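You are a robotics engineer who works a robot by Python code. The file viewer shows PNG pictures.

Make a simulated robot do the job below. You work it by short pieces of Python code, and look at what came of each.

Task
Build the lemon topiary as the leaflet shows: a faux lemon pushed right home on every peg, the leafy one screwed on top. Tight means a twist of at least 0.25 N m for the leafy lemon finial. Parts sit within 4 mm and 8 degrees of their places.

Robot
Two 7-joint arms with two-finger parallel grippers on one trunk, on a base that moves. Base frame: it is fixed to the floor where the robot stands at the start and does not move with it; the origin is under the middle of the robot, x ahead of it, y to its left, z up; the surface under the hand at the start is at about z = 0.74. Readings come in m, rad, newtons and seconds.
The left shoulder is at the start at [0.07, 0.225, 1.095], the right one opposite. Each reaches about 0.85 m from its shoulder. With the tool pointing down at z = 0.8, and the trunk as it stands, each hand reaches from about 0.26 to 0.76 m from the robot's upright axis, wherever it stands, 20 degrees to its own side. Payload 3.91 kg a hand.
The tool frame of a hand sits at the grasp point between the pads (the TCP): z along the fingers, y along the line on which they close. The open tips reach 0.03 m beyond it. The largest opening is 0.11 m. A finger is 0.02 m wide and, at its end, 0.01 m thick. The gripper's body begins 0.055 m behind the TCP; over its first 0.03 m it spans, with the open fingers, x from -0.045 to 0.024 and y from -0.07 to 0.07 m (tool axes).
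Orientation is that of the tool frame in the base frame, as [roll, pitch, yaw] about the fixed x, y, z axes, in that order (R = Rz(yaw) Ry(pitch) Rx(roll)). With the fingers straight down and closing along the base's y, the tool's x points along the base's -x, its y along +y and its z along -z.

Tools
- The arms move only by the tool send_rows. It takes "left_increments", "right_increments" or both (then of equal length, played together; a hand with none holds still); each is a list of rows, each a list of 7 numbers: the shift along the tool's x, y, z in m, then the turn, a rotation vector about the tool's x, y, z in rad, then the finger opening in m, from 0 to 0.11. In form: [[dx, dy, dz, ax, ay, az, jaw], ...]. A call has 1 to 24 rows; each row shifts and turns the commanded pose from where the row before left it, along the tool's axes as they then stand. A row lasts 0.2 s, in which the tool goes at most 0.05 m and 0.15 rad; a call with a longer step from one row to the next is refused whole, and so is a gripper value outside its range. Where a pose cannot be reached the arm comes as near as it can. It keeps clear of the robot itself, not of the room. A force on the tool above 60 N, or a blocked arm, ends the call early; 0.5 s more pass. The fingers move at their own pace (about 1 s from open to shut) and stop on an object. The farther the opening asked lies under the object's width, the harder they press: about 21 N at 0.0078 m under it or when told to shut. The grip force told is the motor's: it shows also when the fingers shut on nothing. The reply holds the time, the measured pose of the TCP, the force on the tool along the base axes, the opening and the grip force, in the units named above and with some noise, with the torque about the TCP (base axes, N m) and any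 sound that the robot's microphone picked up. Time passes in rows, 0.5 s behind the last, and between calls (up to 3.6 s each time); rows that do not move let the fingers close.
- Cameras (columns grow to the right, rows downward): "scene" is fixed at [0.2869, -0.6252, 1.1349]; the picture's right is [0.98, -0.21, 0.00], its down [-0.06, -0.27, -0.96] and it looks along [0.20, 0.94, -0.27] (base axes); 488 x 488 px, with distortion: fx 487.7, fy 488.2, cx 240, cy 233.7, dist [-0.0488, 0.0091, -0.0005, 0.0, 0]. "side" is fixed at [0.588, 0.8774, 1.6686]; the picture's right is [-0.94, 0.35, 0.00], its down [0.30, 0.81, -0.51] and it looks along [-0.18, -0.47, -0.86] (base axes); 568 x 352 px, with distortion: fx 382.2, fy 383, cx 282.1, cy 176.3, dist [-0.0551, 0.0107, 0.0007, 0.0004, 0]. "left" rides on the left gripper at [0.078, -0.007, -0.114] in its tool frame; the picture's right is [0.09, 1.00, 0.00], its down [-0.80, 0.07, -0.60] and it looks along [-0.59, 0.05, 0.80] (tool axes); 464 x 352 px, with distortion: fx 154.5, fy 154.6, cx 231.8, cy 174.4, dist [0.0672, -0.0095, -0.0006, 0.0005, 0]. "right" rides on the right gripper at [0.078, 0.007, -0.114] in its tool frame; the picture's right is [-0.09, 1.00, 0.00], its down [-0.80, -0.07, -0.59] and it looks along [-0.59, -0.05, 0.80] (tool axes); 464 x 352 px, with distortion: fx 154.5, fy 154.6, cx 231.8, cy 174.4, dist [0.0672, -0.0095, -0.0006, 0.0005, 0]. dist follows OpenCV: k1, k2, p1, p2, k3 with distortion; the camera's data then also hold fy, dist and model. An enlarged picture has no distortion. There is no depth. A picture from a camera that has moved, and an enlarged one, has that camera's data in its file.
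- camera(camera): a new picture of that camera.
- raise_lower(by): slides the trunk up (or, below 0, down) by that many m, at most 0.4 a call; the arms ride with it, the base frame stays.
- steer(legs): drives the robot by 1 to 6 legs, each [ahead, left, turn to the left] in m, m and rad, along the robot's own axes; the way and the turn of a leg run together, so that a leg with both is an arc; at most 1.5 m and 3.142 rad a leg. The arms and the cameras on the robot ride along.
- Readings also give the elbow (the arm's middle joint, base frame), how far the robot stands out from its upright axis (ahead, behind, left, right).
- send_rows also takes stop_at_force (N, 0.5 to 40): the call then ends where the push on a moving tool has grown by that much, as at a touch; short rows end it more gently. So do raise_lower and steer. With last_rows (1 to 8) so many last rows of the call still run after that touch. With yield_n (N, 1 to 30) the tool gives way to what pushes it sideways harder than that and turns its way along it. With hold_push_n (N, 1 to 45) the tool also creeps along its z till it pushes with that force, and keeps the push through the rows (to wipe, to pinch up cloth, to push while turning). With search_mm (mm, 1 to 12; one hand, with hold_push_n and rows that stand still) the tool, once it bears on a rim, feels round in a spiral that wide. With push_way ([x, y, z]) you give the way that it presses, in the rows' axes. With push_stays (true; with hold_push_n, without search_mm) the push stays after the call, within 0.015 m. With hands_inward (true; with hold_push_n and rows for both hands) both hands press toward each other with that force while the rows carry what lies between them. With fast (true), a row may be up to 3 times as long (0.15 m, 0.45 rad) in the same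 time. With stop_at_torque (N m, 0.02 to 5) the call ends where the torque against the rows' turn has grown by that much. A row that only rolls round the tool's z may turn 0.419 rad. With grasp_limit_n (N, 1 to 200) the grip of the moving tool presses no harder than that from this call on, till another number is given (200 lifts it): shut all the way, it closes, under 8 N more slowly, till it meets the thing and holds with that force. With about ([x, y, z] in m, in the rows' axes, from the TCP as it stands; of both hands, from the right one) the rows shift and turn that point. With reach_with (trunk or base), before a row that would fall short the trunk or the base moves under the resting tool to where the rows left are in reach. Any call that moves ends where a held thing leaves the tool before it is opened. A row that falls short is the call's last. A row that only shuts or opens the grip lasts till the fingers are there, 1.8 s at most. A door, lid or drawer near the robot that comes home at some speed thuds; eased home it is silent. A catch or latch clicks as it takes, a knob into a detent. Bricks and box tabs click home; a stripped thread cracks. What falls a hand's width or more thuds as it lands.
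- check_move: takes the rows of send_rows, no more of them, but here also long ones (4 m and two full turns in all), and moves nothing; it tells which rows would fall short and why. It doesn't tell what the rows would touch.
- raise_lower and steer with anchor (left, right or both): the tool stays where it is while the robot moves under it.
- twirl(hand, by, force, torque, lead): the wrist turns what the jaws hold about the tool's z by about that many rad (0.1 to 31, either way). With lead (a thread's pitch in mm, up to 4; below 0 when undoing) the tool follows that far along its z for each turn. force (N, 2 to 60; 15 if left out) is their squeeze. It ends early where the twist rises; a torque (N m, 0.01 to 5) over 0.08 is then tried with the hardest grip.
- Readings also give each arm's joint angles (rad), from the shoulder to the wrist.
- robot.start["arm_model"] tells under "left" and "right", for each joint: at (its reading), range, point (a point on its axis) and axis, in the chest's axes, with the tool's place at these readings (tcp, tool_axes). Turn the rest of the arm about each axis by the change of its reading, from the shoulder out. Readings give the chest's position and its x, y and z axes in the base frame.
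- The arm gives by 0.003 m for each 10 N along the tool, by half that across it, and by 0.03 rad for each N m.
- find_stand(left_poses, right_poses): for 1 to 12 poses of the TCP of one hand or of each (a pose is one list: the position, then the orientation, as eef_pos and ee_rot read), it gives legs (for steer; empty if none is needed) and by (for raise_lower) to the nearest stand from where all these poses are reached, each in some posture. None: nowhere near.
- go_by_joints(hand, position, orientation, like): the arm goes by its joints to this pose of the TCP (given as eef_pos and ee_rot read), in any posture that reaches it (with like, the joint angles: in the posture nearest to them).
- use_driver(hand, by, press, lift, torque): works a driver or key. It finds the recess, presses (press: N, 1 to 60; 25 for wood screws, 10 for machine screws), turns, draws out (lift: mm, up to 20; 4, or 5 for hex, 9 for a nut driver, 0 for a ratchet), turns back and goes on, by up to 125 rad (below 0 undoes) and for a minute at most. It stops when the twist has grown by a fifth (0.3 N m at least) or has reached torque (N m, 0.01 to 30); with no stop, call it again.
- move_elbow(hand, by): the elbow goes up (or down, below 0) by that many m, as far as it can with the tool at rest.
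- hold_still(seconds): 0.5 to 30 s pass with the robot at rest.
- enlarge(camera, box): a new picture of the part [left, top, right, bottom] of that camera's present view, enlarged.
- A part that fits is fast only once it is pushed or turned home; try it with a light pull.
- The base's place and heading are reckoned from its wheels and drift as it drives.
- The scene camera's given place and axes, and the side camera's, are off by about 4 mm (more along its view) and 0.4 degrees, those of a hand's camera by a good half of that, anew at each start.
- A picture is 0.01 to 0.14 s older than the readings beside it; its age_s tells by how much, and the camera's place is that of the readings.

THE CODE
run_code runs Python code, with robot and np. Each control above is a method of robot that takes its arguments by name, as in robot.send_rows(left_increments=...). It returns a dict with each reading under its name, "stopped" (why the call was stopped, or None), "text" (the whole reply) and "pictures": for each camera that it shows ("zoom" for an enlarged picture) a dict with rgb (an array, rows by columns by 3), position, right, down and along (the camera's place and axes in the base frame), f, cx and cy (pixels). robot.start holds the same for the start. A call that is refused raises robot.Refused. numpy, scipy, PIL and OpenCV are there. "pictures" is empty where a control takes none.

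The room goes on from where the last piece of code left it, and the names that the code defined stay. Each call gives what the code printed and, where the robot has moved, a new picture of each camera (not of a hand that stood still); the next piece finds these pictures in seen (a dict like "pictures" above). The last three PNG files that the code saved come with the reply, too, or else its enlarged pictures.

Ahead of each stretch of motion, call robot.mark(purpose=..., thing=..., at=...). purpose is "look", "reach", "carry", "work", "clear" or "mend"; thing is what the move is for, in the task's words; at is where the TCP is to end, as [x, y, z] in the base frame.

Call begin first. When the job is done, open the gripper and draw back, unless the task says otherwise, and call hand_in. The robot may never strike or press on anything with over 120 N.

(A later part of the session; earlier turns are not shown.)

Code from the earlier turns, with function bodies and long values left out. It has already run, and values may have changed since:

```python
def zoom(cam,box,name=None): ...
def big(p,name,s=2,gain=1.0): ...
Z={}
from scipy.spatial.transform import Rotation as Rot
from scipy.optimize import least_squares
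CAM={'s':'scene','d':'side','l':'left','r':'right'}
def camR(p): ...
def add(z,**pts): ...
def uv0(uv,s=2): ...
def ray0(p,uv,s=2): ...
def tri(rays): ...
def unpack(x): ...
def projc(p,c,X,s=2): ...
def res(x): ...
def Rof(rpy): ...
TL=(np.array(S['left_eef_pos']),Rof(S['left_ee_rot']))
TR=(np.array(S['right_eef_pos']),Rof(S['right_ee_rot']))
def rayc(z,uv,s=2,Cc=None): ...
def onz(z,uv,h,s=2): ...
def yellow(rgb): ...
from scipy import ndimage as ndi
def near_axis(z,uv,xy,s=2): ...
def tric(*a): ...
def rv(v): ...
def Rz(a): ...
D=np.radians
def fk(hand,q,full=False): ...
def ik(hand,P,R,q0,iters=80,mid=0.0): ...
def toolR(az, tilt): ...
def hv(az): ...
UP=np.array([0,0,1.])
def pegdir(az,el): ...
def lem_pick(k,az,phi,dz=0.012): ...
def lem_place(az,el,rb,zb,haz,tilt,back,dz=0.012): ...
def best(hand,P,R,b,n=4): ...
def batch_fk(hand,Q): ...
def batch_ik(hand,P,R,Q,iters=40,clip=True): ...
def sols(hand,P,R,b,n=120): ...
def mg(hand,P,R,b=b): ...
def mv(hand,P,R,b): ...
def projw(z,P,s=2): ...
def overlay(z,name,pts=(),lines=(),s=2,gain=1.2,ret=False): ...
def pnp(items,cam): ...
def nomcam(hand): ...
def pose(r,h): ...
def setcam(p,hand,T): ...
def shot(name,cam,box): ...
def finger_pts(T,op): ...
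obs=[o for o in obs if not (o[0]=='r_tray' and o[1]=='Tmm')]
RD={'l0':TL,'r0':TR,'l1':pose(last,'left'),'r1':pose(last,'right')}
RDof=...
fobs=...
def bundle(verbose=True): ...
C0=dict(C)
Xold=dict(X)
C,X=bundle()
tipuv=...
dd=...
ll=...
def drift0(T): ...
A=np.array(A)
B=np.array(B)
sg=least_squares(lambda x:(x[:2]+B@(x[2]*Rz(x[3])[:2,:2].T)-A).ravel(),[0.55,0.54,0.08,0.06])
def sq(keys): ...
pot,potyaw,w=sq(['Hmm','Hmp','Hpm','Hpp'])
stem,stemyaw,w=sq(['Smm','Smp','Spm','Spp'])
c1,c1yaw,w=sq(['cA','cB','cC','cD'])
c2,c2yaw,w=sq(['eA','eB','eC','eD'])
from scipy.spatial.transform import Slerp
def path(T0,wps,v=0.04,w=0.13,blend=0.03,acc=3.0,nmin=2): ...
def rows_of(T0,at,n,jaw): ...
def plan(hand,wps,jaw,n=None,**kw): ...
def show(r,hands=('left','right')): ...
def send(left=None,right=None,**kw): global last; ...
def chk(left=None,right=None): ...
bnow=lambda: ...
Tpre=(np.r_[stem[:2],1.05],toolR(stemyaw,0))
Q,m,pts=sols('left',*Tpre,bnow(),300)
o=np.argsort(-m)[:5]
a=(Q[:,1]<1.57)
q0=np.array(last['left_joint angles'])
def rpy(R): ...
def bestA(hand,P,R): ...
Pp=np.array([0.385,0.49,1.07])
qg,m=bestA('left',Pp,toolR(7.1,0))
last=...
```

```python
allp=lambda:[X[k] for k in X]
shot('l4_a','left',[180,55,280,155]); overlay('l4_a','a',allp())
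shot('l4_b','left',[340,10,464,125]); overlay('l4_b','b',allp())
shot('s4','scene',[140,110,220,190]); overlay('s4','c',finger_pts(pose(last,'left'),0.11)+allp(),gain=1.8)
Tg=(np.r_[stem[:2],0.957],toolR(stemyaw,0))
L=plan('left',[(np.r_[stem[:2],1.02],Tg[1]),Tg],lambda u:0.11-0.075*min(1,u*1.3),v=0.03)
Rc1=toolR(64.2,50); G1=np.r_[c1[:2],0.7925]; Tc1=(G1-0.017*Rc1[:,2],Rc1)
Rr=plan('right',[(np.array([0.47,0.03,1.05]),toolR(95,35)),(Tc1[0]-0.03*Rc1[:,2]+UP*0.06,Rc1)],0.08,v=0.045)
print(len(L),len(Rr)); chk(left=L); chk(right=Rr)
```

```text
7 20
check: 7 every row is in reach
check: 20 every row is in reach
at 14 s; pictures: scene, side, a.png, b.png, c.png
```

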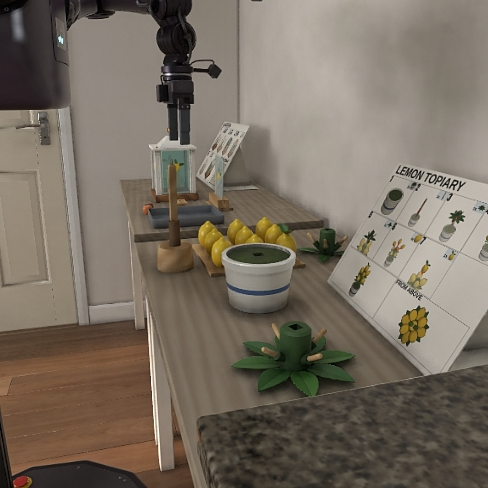

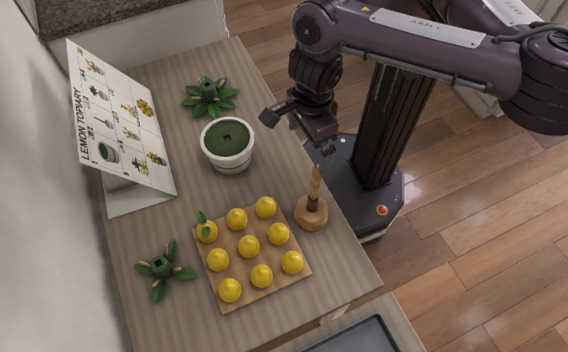

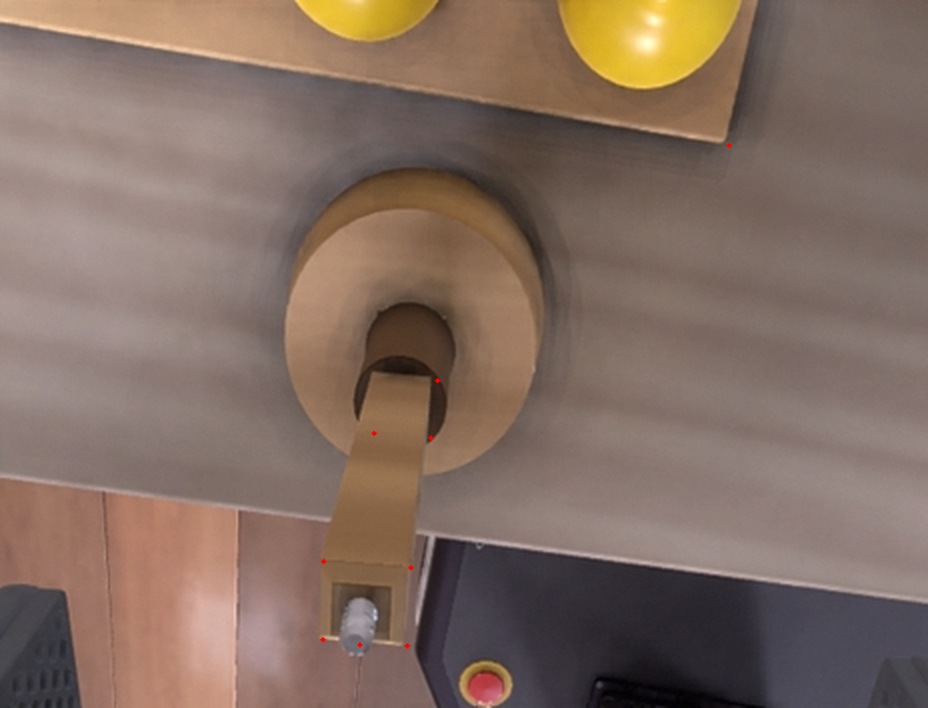

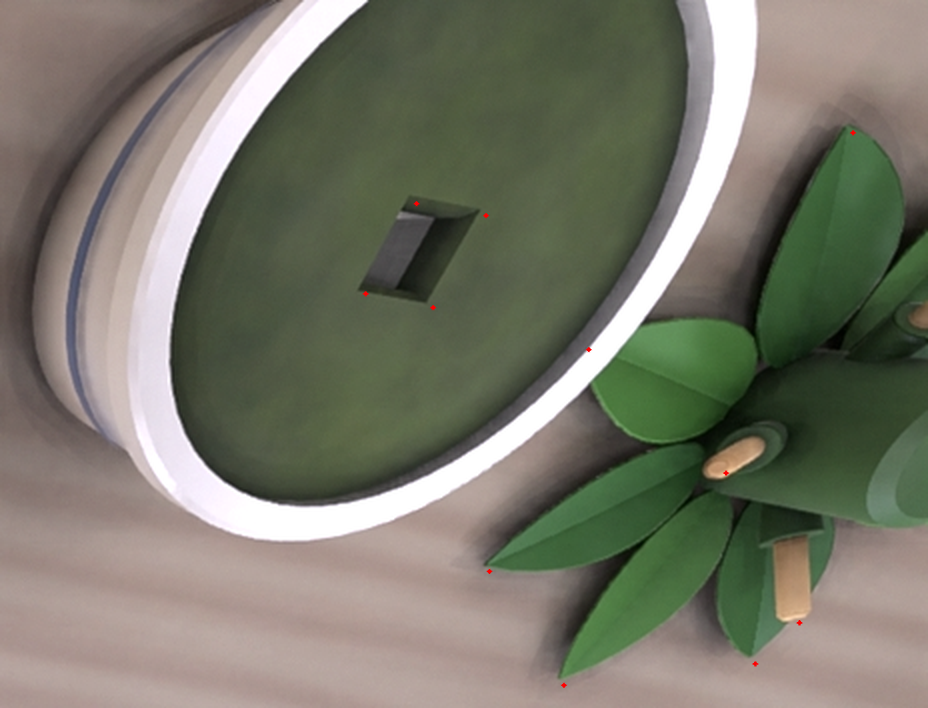

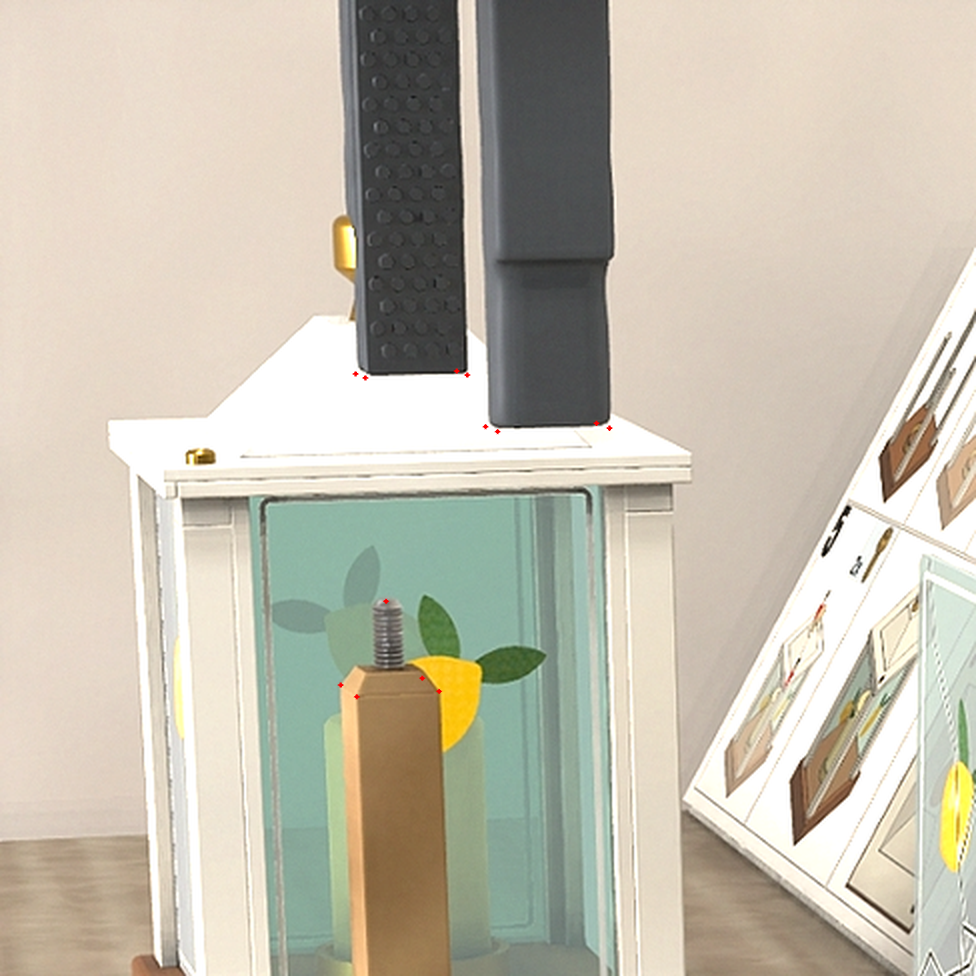

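```python
robot.mark(purpose='reach',thing='stem (left hand), big leaf collar (right hand)',at=[0.368,0.507,0.957])
L=plan('left',[(np.r_[stem[:2],1.02],Tg[1]),Tg],lambda u:0.11-0.08*min(1,u*1.3),v=0.03,n=len(Rr))
send(L,Rr)
shot('s5','scene',[135,130,215,210]); overlay('s5','a',finger_pts(pose(last,'left'),last['left_opening'])+allp(),gain=1.8)
shot('l5','left',[170,90,290,210]); overlay('l5','b',allp())
shot('r5','right',[140,60,320,210]); overlay('r5','c',allp())
```

```text
left P [0.3683 0.5076 0.9581] z [ 0.0018  0.0018 -1.    ] xaz 7.3 F [0.3, -0.5, -1.3] T [-0.03, 0.01, 0.0] op 0.0301 grip 0.1 q [ 1.93  1.33 -2.29  2.28 -1.23 -0.18 -0.56]
right P [ 0.4901 -0.0261  0.8848] z [ 0.3346  0.6879 -0.6441] xaz 63.9 F [-0.2, 0.4, 0.1] T [-0.02, -0.02, 0.0] op 0.0799 grip 0.1 q [ 1.36  1.27 -2.2   1.79 -0.08  0.32 -2.2 ]
  > left joints allow a turn about the tool's z of: [2.443, -3.491]
  > right joints allow a turn about the tool's z of: [5.236, -0.873]
  t 18.8 chest z 1.3011
at 19 s; pictures: scene, right, left, side, a.png, b.png, c.png
```

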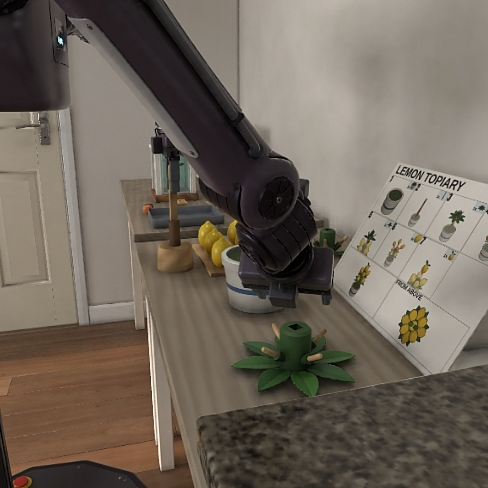

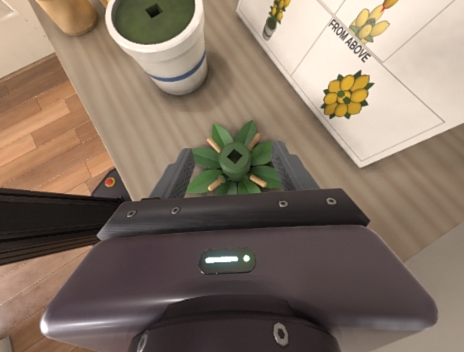

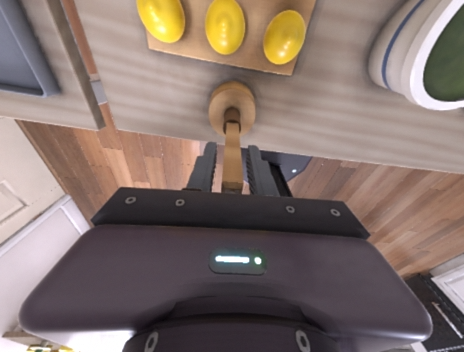

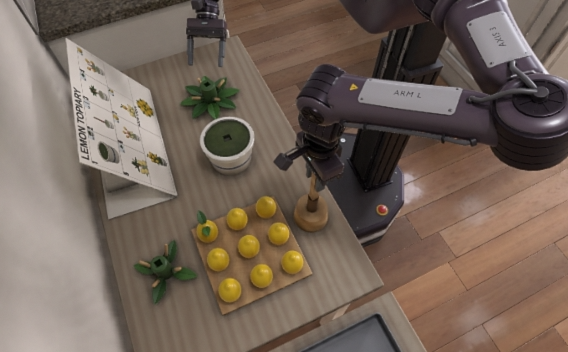

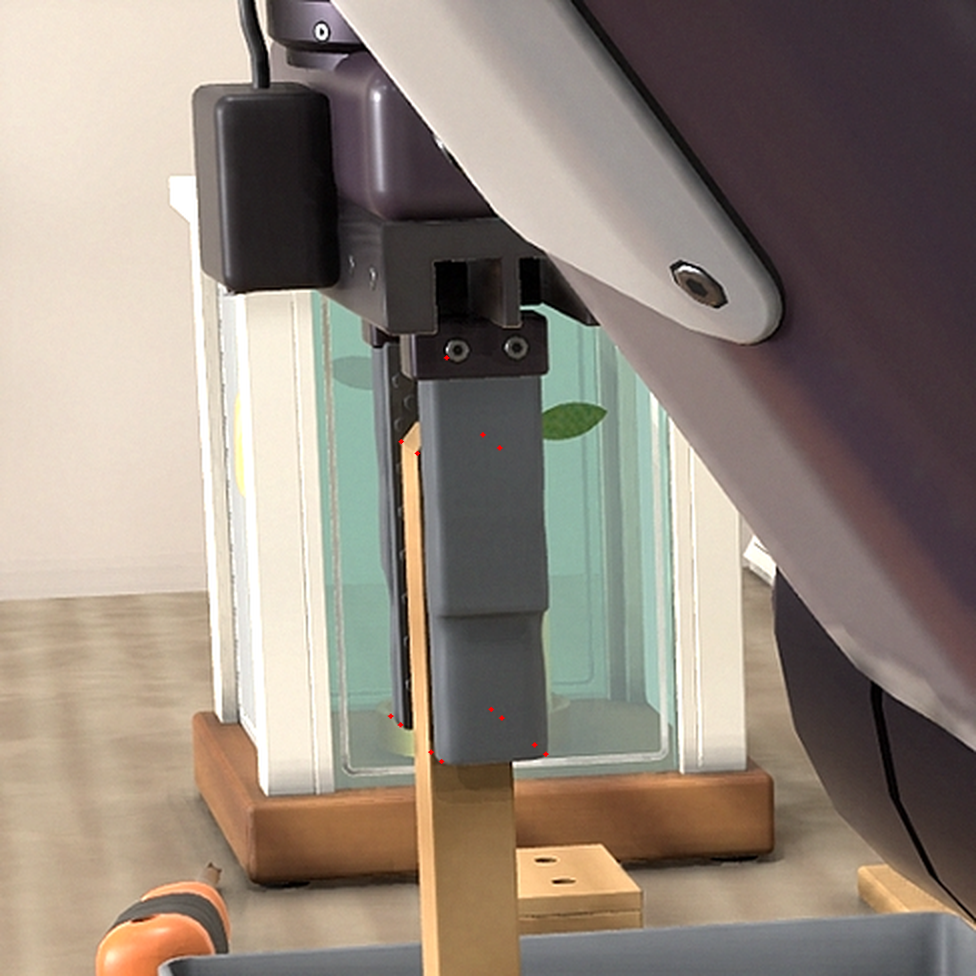

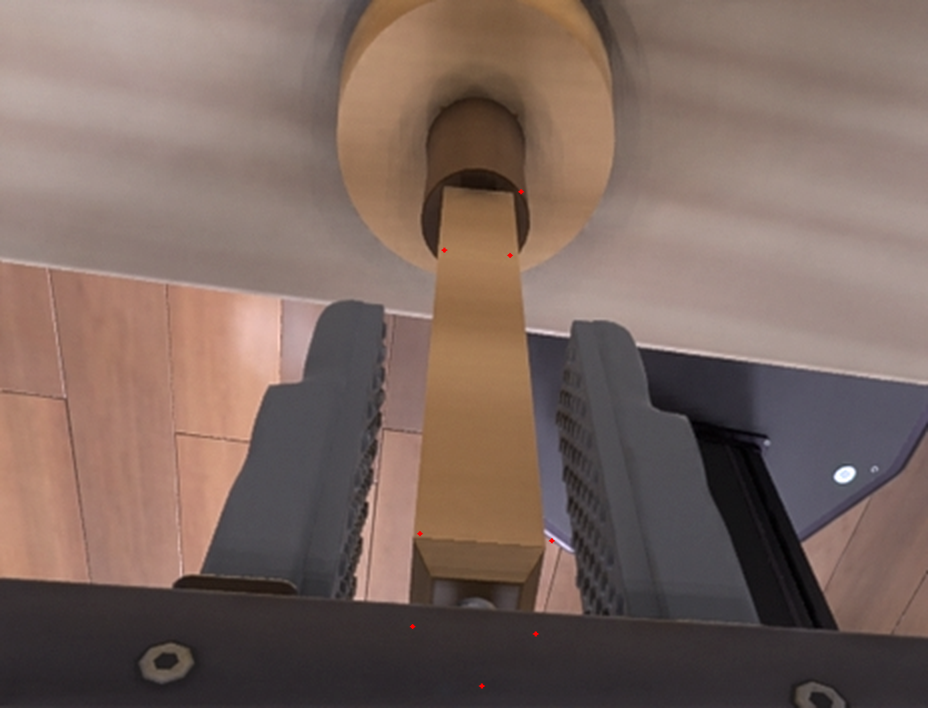

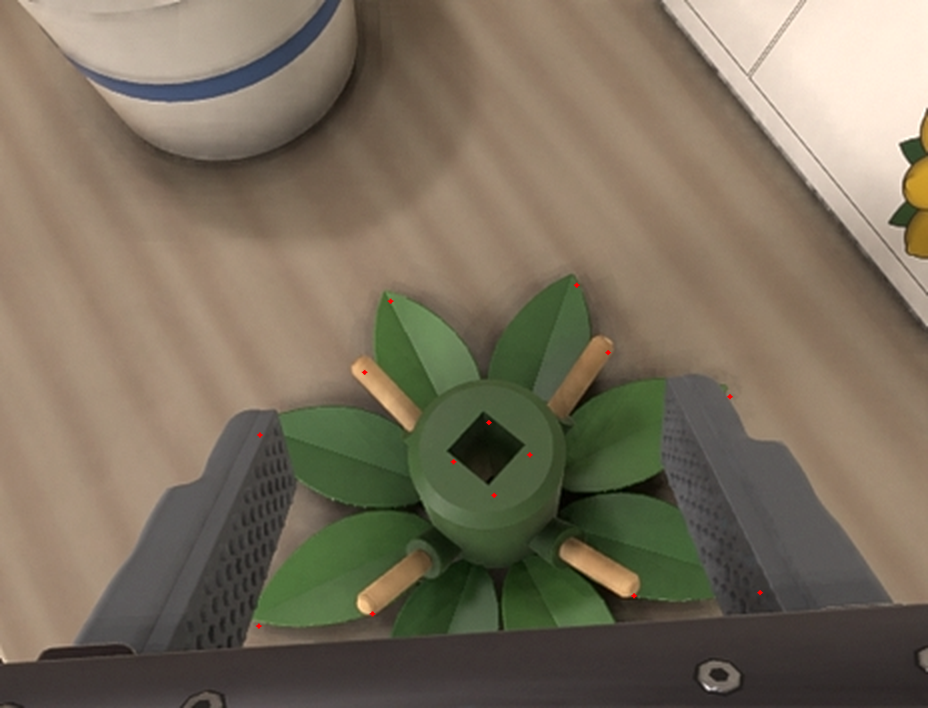

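```python
def reg(z,hand=None,T=None):
    hand=hand or CAM[z[0]]; T=T or Z[z]['T']
    for k,v in RD.items():
        if k[0]==hand[0] and np.allclose(v[0],T[0]) and np.allclose(v[1],T[1]): key=k;break
    else: key=hand[0]+'_%d'%len(RD); RD[key]=T
    if z[0] in 'lr': RDof[z]=key
    return key
def addn(z,uvs):
    if z[0] in 'lr': reg(z)
    ks=list(X); U=projw(z,np.array([X[k] for k in ks]))
    for uv in uvs:
        i=np.argmin(np.linalg.norm(U-uv,axis=1)); obs.append((z,ks[i],np.array(uv,float)))
addn('l4_a',[(356,640),(324,561),(409,567),(322,638),(404,643),(430,377),(724,139)])
addn('l4_b',[(410,196),(480,209),(427,302),(359,289),(848,125),(485,566),(560,678),(751,657)])
addn('l5',[(415,538),(544,546),(514,193)])
addn('r5',[(484,411),(525,445),(489,485),(447,451),(387,291),(574,274),(253,619),(724,385)])
k=reg('s4','left',Z['l4_a']['T']); fobs+= [('s4',k,(0.01,-0.055,0.03),(467,373)),('s4',k,(-0.01,-0.055,0.03),(367,376))]
k=reg('r5'); fobs+=[('r5',k,(0.01,-0.04,0.03),(277,410)),('r5',k,(0.01,0.04,0.03),(667,378)),('r5',k,(-0.01,-0.04,0.03),(296,486)),('r5',k,(-0.01,0.04,0.03),(664,452))]
k=reg('l5'); fobs+=[('l5',k,(0.01,-0.015,0.03),(384,305)),('l5',k,(0.01,0.015,0.03),(573,320))]
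Xold=dict(X); C,X=bundle()
for k in ('tip','Hmm','Hpp','cA','eA','Tmm','Tmp','Tpm','L0'): print(k,X[k],X[k]-Xold[k])
r=robot.camera(camera='right')['pictures']['right']; print(r['position'],Z['r5']['position'],r['along'],Z['r5']['along'])
```

```text
drift [-0.0003 -0.0017  0.0037] cost 101.4348063428348 483
s [ 0.0026 -0.0027  0.003   0.0026 -0.0027  0.0037]
d [ 0.0008  0.0005 -0.0017  0.0024 -0.0015  0.0035]
l [-0.0003  0.      0.0024 -0.0026 -0.0006 -0.0005]
r [-0.0009 -0.0005  0.0007 -0.0022  0.0042  0.002 ]
l0 [ 0.0005 -0.0007  0.0002  0.     -0.0005  0.0006]
r0 [-0.0007  0.0004 -0.0002  0.0007 -0.0006 -0.0001]
l1 [-0.0002 -0.0003  0.0002 -0.0005  0.0003  0.0005]
r1 [-0.0004  0.0006 -0.0001  0.      0.001   0.0004]
l_4 [ 0.      0.0001  0.0004 -0.0005  0.0003 -0.0015]
l_5 [ 0.0007 -0.0002 -0.0001  0.0001 -0.0001  0.    ]
r_6 [-0.     -0.0001 -0.0006 -0.0006  0.0004  0.    ]
l_pot [ 1.2 -0.2]
l_pot [1.2 0.6]
r_tray [-0.3 -0.6]
r_tray [-0.5  1. ]
s4 [ 0.1 -0.1]
s4 [-0.4 -0.1]
r5 [ 0.7 -0.7]
r5 [-0.6 -0.6]
r5 [1.2 0.2]
r5 [-1.3  1.6]
l5 [ 1.3 -0.3]
l5 [-0.2 -0.3]
tip [0.3678 0.5075 1.0006] [ 0.0002  0.0006 -0.    ]
Hmm [0.5023 0.2453 0.8411] [0.0005 0.0018 0.0007]
Hpp [0.5208 0.2667 0.8412] [0.0005 0.0018 0.0007]
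cA [0.5041 0.0002 0.8053] [0.0008 0.0026 0.0007]
eA [0.7556 0.5086 0.8068] [-0.0005  0.0016  0.0013]
Tmm [0.4403 0.4194 0.7468] [0.0006 0.0014 0.0008]
Tmp [0.4239 0.6529 0.7487] [0.0002 0.0008 0.0009]
Tpm [0.6733 0.4353 0.7489] [-0.0001  0.0016  0.0013]
L0 [0.4108 0.0166 0.7475] [0.0012 0.0024 0.0007]
[ 0.481  -0.0635  1.0163] [ 0.4802 -0.0624  1.0179] [ 0.0527  0.2336 -0.9708] [ 0.0549  0.2347 -0.9705]
at 19 s; pictures: none, as the robot has not moved
```

```python
def upd():
    global pot,potyaw,stem,stemyaw,c1,c1yaw,c2,c2yaw
    pot,potyaw,_=sq(['Hmm','Hmp','Hpm','Hpp']); stem,stemyaw,_=sq(['Smm','Smp','Spm','Spp']); c1,c1yaw,_=sq(['cA','cB','cC','cD']); c2,c2yaw,_=sq(['eA','eB','eC','eD'])
    print('pot',pot,potyaw,'stem',stem,stemyaw,'c1',c1,c1yaw,'c2',c2,c2yaw)
upd()
c1yaw=19.3
Rc1=toolR(c1yaw+45,50); G1=np.r_[c1[:2],0.7925]; Tc1=(G1-0.017*Rc1[:,2],Rc1)
Rr=plan('right',[(Tc1[0]+UP*0.03,Rc1),Tc1],lambda u:0.08-0.016*u,v=0.025)
L=[[0,0,0,0,0,0,0.0]]*len(Rr)
robot.mark(purpose='reach',thing='big leaf collar (right hand); left hand grips the stem',at=[float(a) for a in Tc1[0]])
send(L,Rr)
shot('r6','right',[140,40,320,200]); overlay('r6','a',allp())
shot('l6','left',[170,90,290,210]); overlay('l6','b',allp())
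shot('d6','side',[165,50,255,126]); overlay('d6','c',allp()+finger_pts(pose(last,'right'),last['right_opening']),gain=1.5)
```

```text
pot [0.5116 0.2561 0.8411] 3.8824174634035202 stem [0.3678 0.5075 0.9843] 7.1165589792402075 c1 [0.5091 0.0107 0.8052] 19.53332742583654 c2 [0.7615 0.5189 0.8069] 16.316510273306253
left P [0.3682 0.5076 0.9586] z [ 0.0018  0.0018 -1.    ] xaz 7.3 F [-0.6, 0.2, 1.9] T [-0.05, 0.01, -0.01] op 0.016 grip 20.9 q [ 1.93  1.34 -2.29  2.28 -1.23 -0.18 -0.56]
right P [ 0.5029 -0.0001  0.8026] z [ 0.3329  0.6894 -0.6433] xaz 64.3 F [-0.8, 0.2, -0.4] T [0.01, 0.0, 0.01] op 0.0642 grip 0.0 q [ 1.13  1.01 -2.16  1.53  0.12  0.32 -2.15]
  > left joints allow a turn about the tool's z of: [2.443, -3.491]
  > right joints allow a turn about the tool's z of: [6.283, -1.047]
  t 21.3 chest z 1.3011
at 21 s; pictures: scene, right, left, side, a.png, b.png, c.png
```

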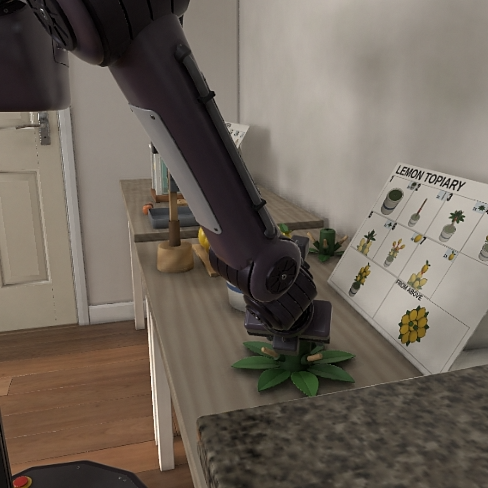

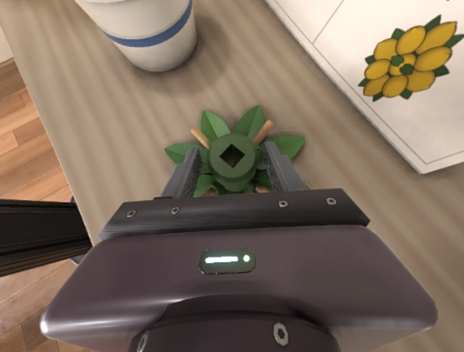

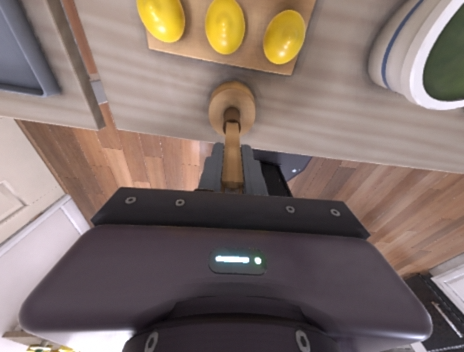

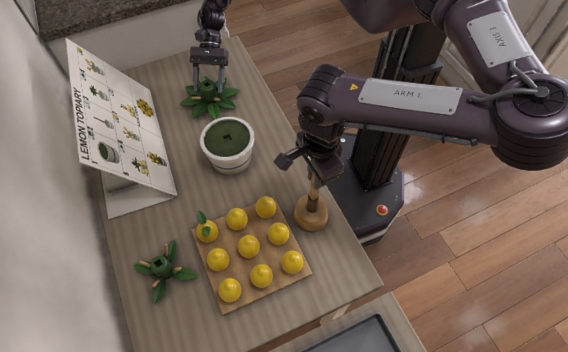

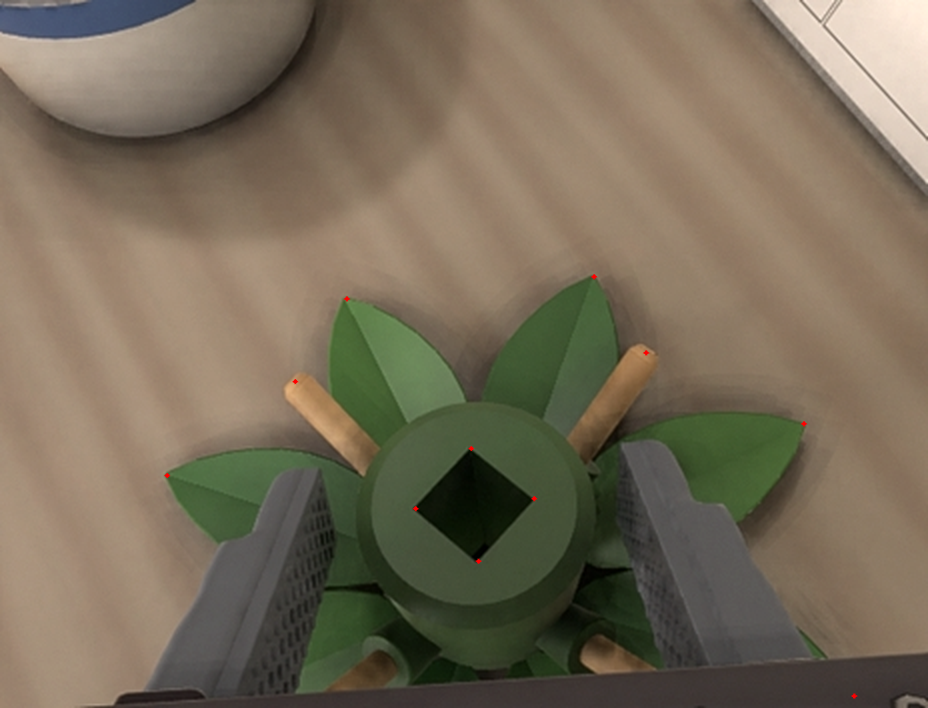

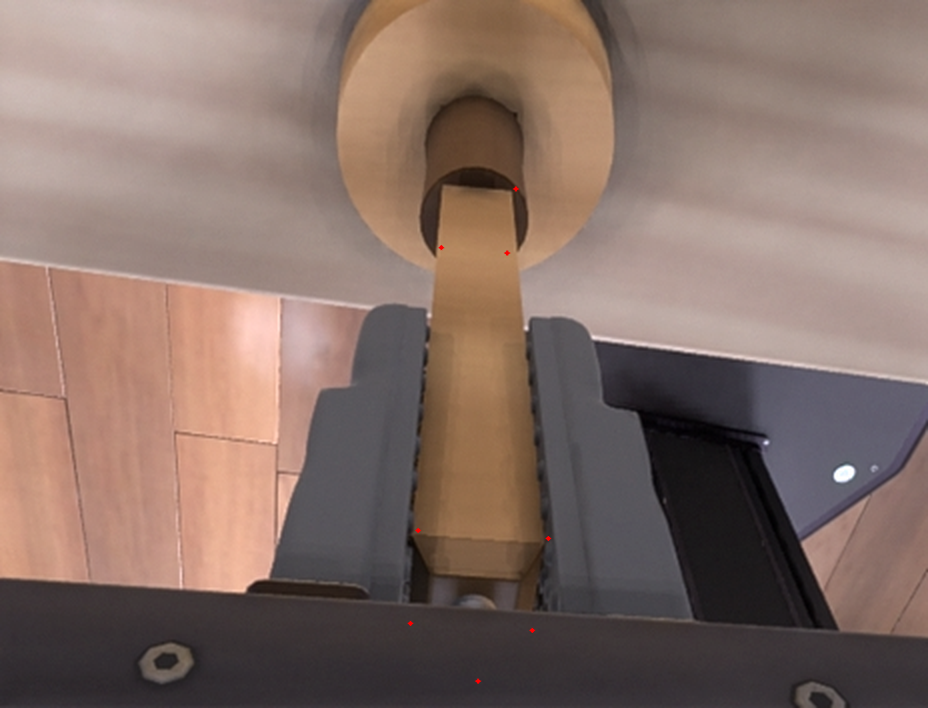

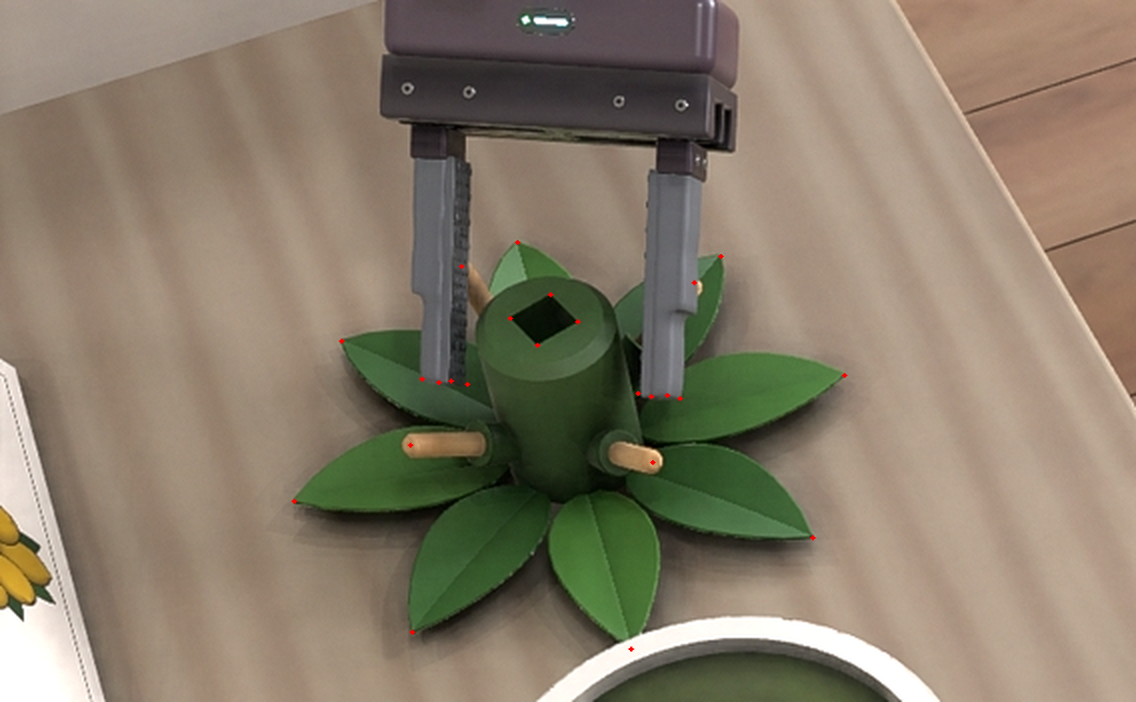

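```python
def rel(T,O): return T[1].T@(O[0]-T[0]),T[1].T@O[1]
def comp(T,H): return T[0]+T[1]@H[0],T[1]@H[1]
def tcp_for(O,H): R=O[1]@H[1].T; return O[0]-R@H[0],R
TLg=pose(last,'left'); Hstem=rel(TLg,(np.r_[stem[:2],0.7952],Rz(D(stemyaw))))   # stem frame at the bark's lower end
TRg=pose(last,'right'); Hc1=rel(TRg,(np.r_[c1[:2],0.7402],Rz(D(c1yaw))))
L=plan('left',[(TLg[0]+UP*0.066,TLg[1])],0.0,v=0.015,acc=2)
chk(left=L)
robot.mark(purpose='carry',thing='stem',at=[0.512,0.256,1.004])
send(L,[[0,0,0,0,0,0,0.0]]*len(L))
def stem_lines(O,ten=0.045):
    out=[]
    for z0,z1 in ((-ten,0),(0.060,0.189)):
        for sx in(-1,1):
            for sy in(-1,1): out.append([O[0]+O[1]@np.array([sx*0.008,sy*0.008,z]) for z in(z0,z1)])
        for z in(z0,z1): out.append([O[0]+O[1]@np.array([sx*0.008,sy*0.008,z]) for sx,sy in((1,1),(1,-1),(-1,-1),(-1,1),(1,1))])
    return out
O=comp(pose(last,'left'),Hstem)
shot('s7','scene',[135,185,215,265]); overlay('s7','a',lines=stem_lines(O),gain=1.5)
shot('d7','side',[275,165,355,235]); overlay('d7','b',lines=stem_lines(O),gain=1.5)
shot('r7','right',[140,40,320,200]); overlay('r7','c',allp())
```

```text
check: 7 every row is in reach
left P [0.3671 0.5069 1.0236] z [-0.0002  0.0016 -1.    ] xaz 7.3 F [0.1, -0.6, -0.7] T [0.02, 0.01, -0.03] op 0.016 grip 20.9 q [ 2.07  1.4  -2.15  2.37 -1.45 -0.01 -0.5 ]
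right P [0.5032 0.0004 0.8031] z [ 0.3298  0.6902 -0.6441] xaz 64.3 F [0.1, 0.0, 1.2] T [-0.03, -0.05, 0.0] op 0.0473 grip 20.7 q [ 1.13  1.01 -2.16  1.53  0.12  0.32 -2.15]
  > left joints allow a turn about the tool's z of: [2.443, -3.491]
  > right joints allow a turn about the tool's z of: [6.283, -1.047]
  t 23.2 chest z 1.3011
at 23 s; pictures: scene, right, left, side, a.png, b.png, c.png
```

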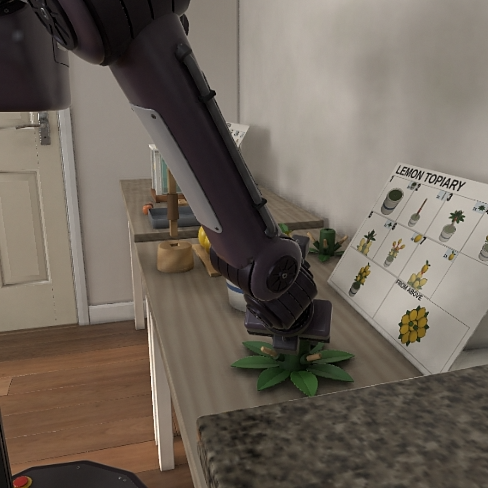

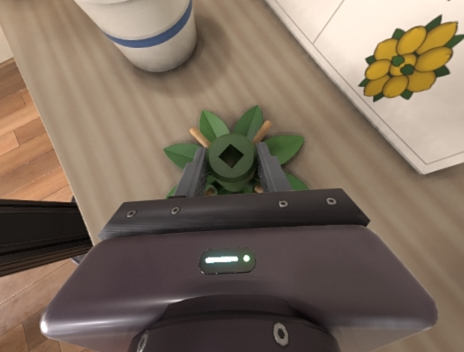

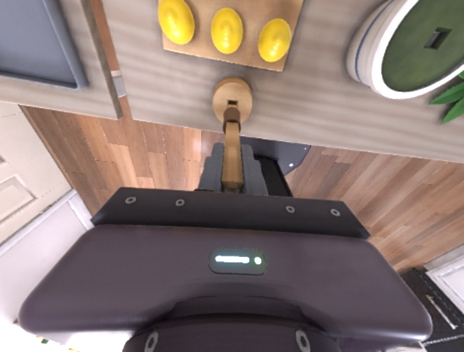

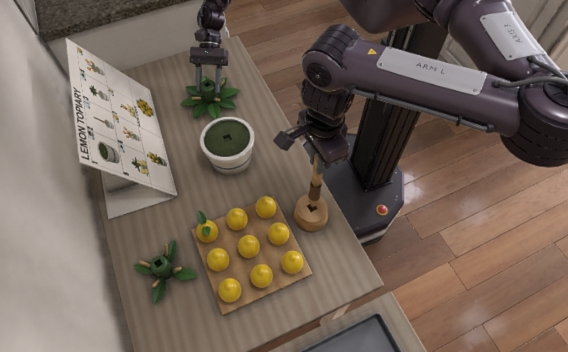

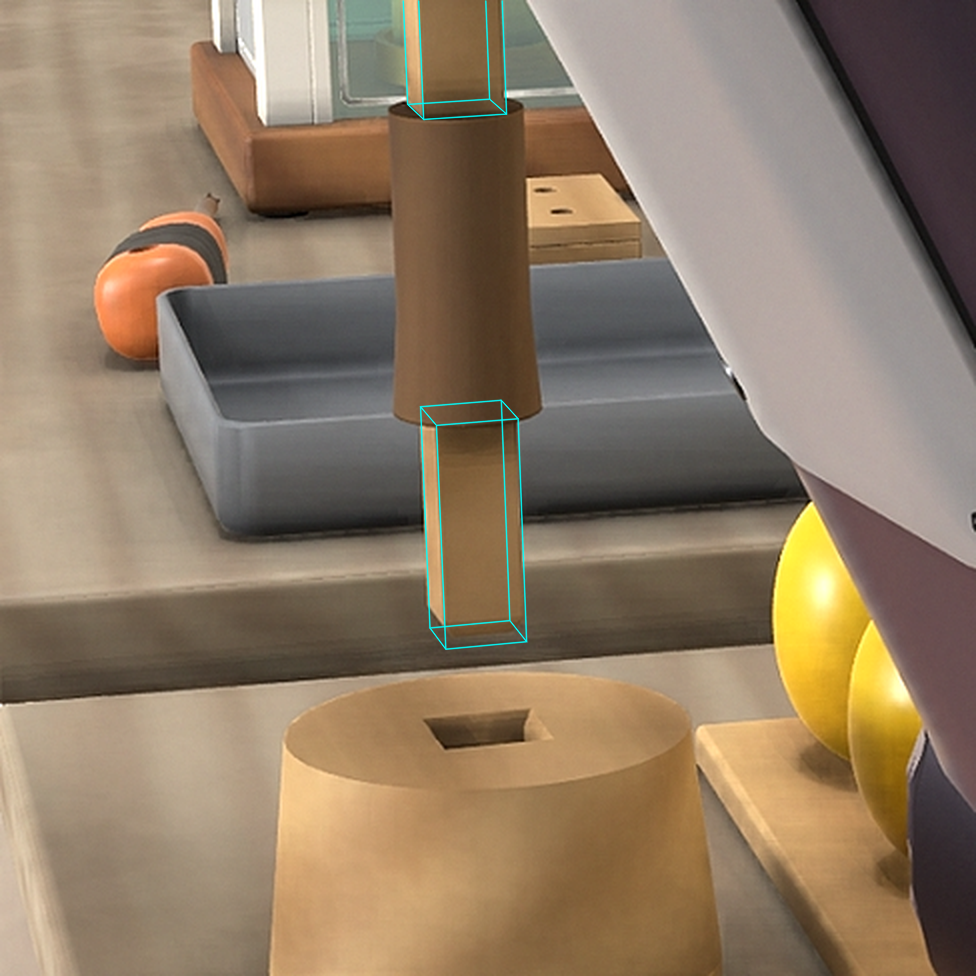

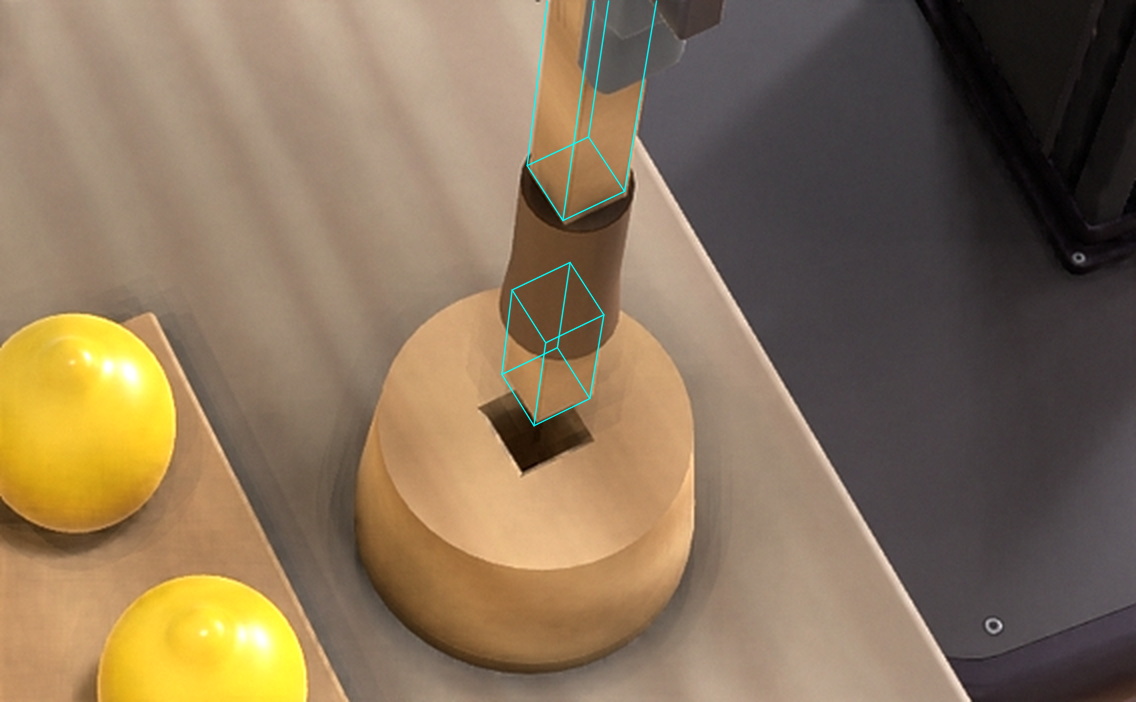

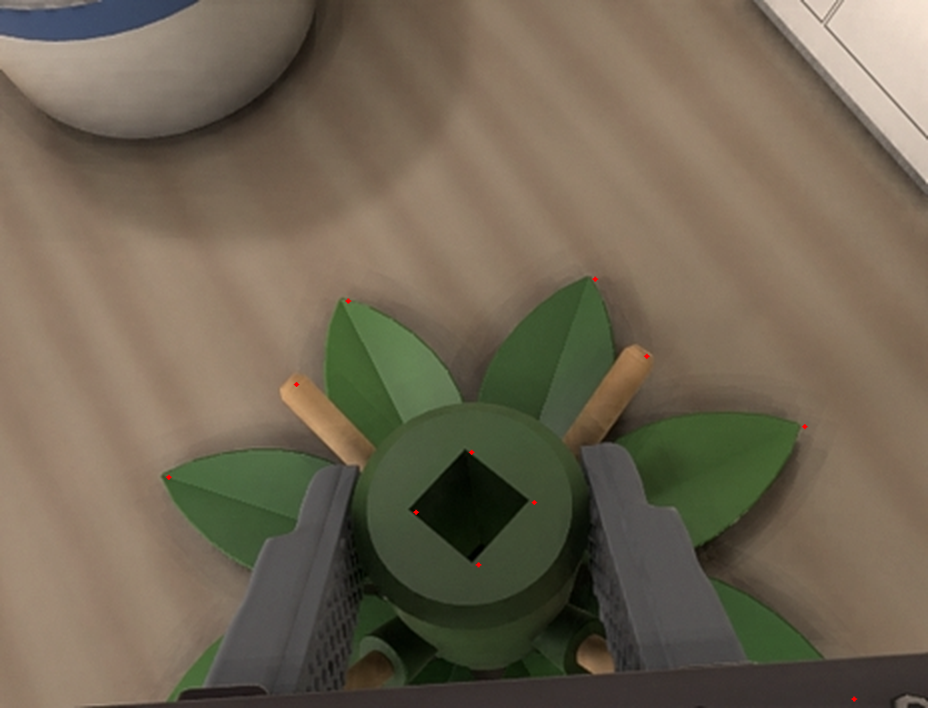

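```python
def stemT(h,xy=None): return tcp_for((np.r_[pot[:2] if xy is None else xy,0.8411+0.045+h],Rz(D(potyaw))),Hstem)
Ta=stemT(0.034,[0.445,0.372]); Tb=stemT(0.030); Tc=stemT(0.008)
L=plan('left',[Ta,Tb,Tc],0.0,v=[0.04,0.04,0.02])
c=chk(left=L)
if 'every row' in c['text']:
    send(L)
    O=comp(pose(last,'left'),Hstem); print('tenon tip',O[0]-0.045*O[1][:,2],O[1][:,2])
    shot('d8','side',[195,100,265,160]); overlay('d8','a',allp(),lines=stem_lines(O),gain=1.6); overlay('d8','b',gain=1.6)
    shot('l8','left',[200,80,270,150]); overlay('l8','c',allp(),lines=stem_lines(O),gain=1.5)
```

```text
check: 12 every row is in reach
left P [0.5131 0.2571 1.0583] z [ 0.0018  0.0037 -1.    ] xaz 3.7 F [0.1, 0.0, -0.5] T [-0.03, -0.02, -0.03] op 0.016 grip 21.2 q [ 2.    0.3  -2.03  1.75 -1.18  0.34 -0.09]
right P [ 0.5038 -0.001   0.8032] z [ 0.3298  0.6902 -0.6441] xaz 64.3 F [0.0, 0.1, 0.2] T [0.0, 0.0, 0.0] op 0.0473 grip 20.8 q [ 1.12  1.01 -2.16  1.53  0.12  0.32 -2.15]
  > left joints allow a turn about the tool's z of: [3.142, -3.142]
  t 26.5 chest z 1.3047
tenon tip [0.5126 0.2575 0.8499] [ 0.0001 -0.002   1.    ]
at 27 s; pictures: scene, left, side, a.png, b.png, c.png
```

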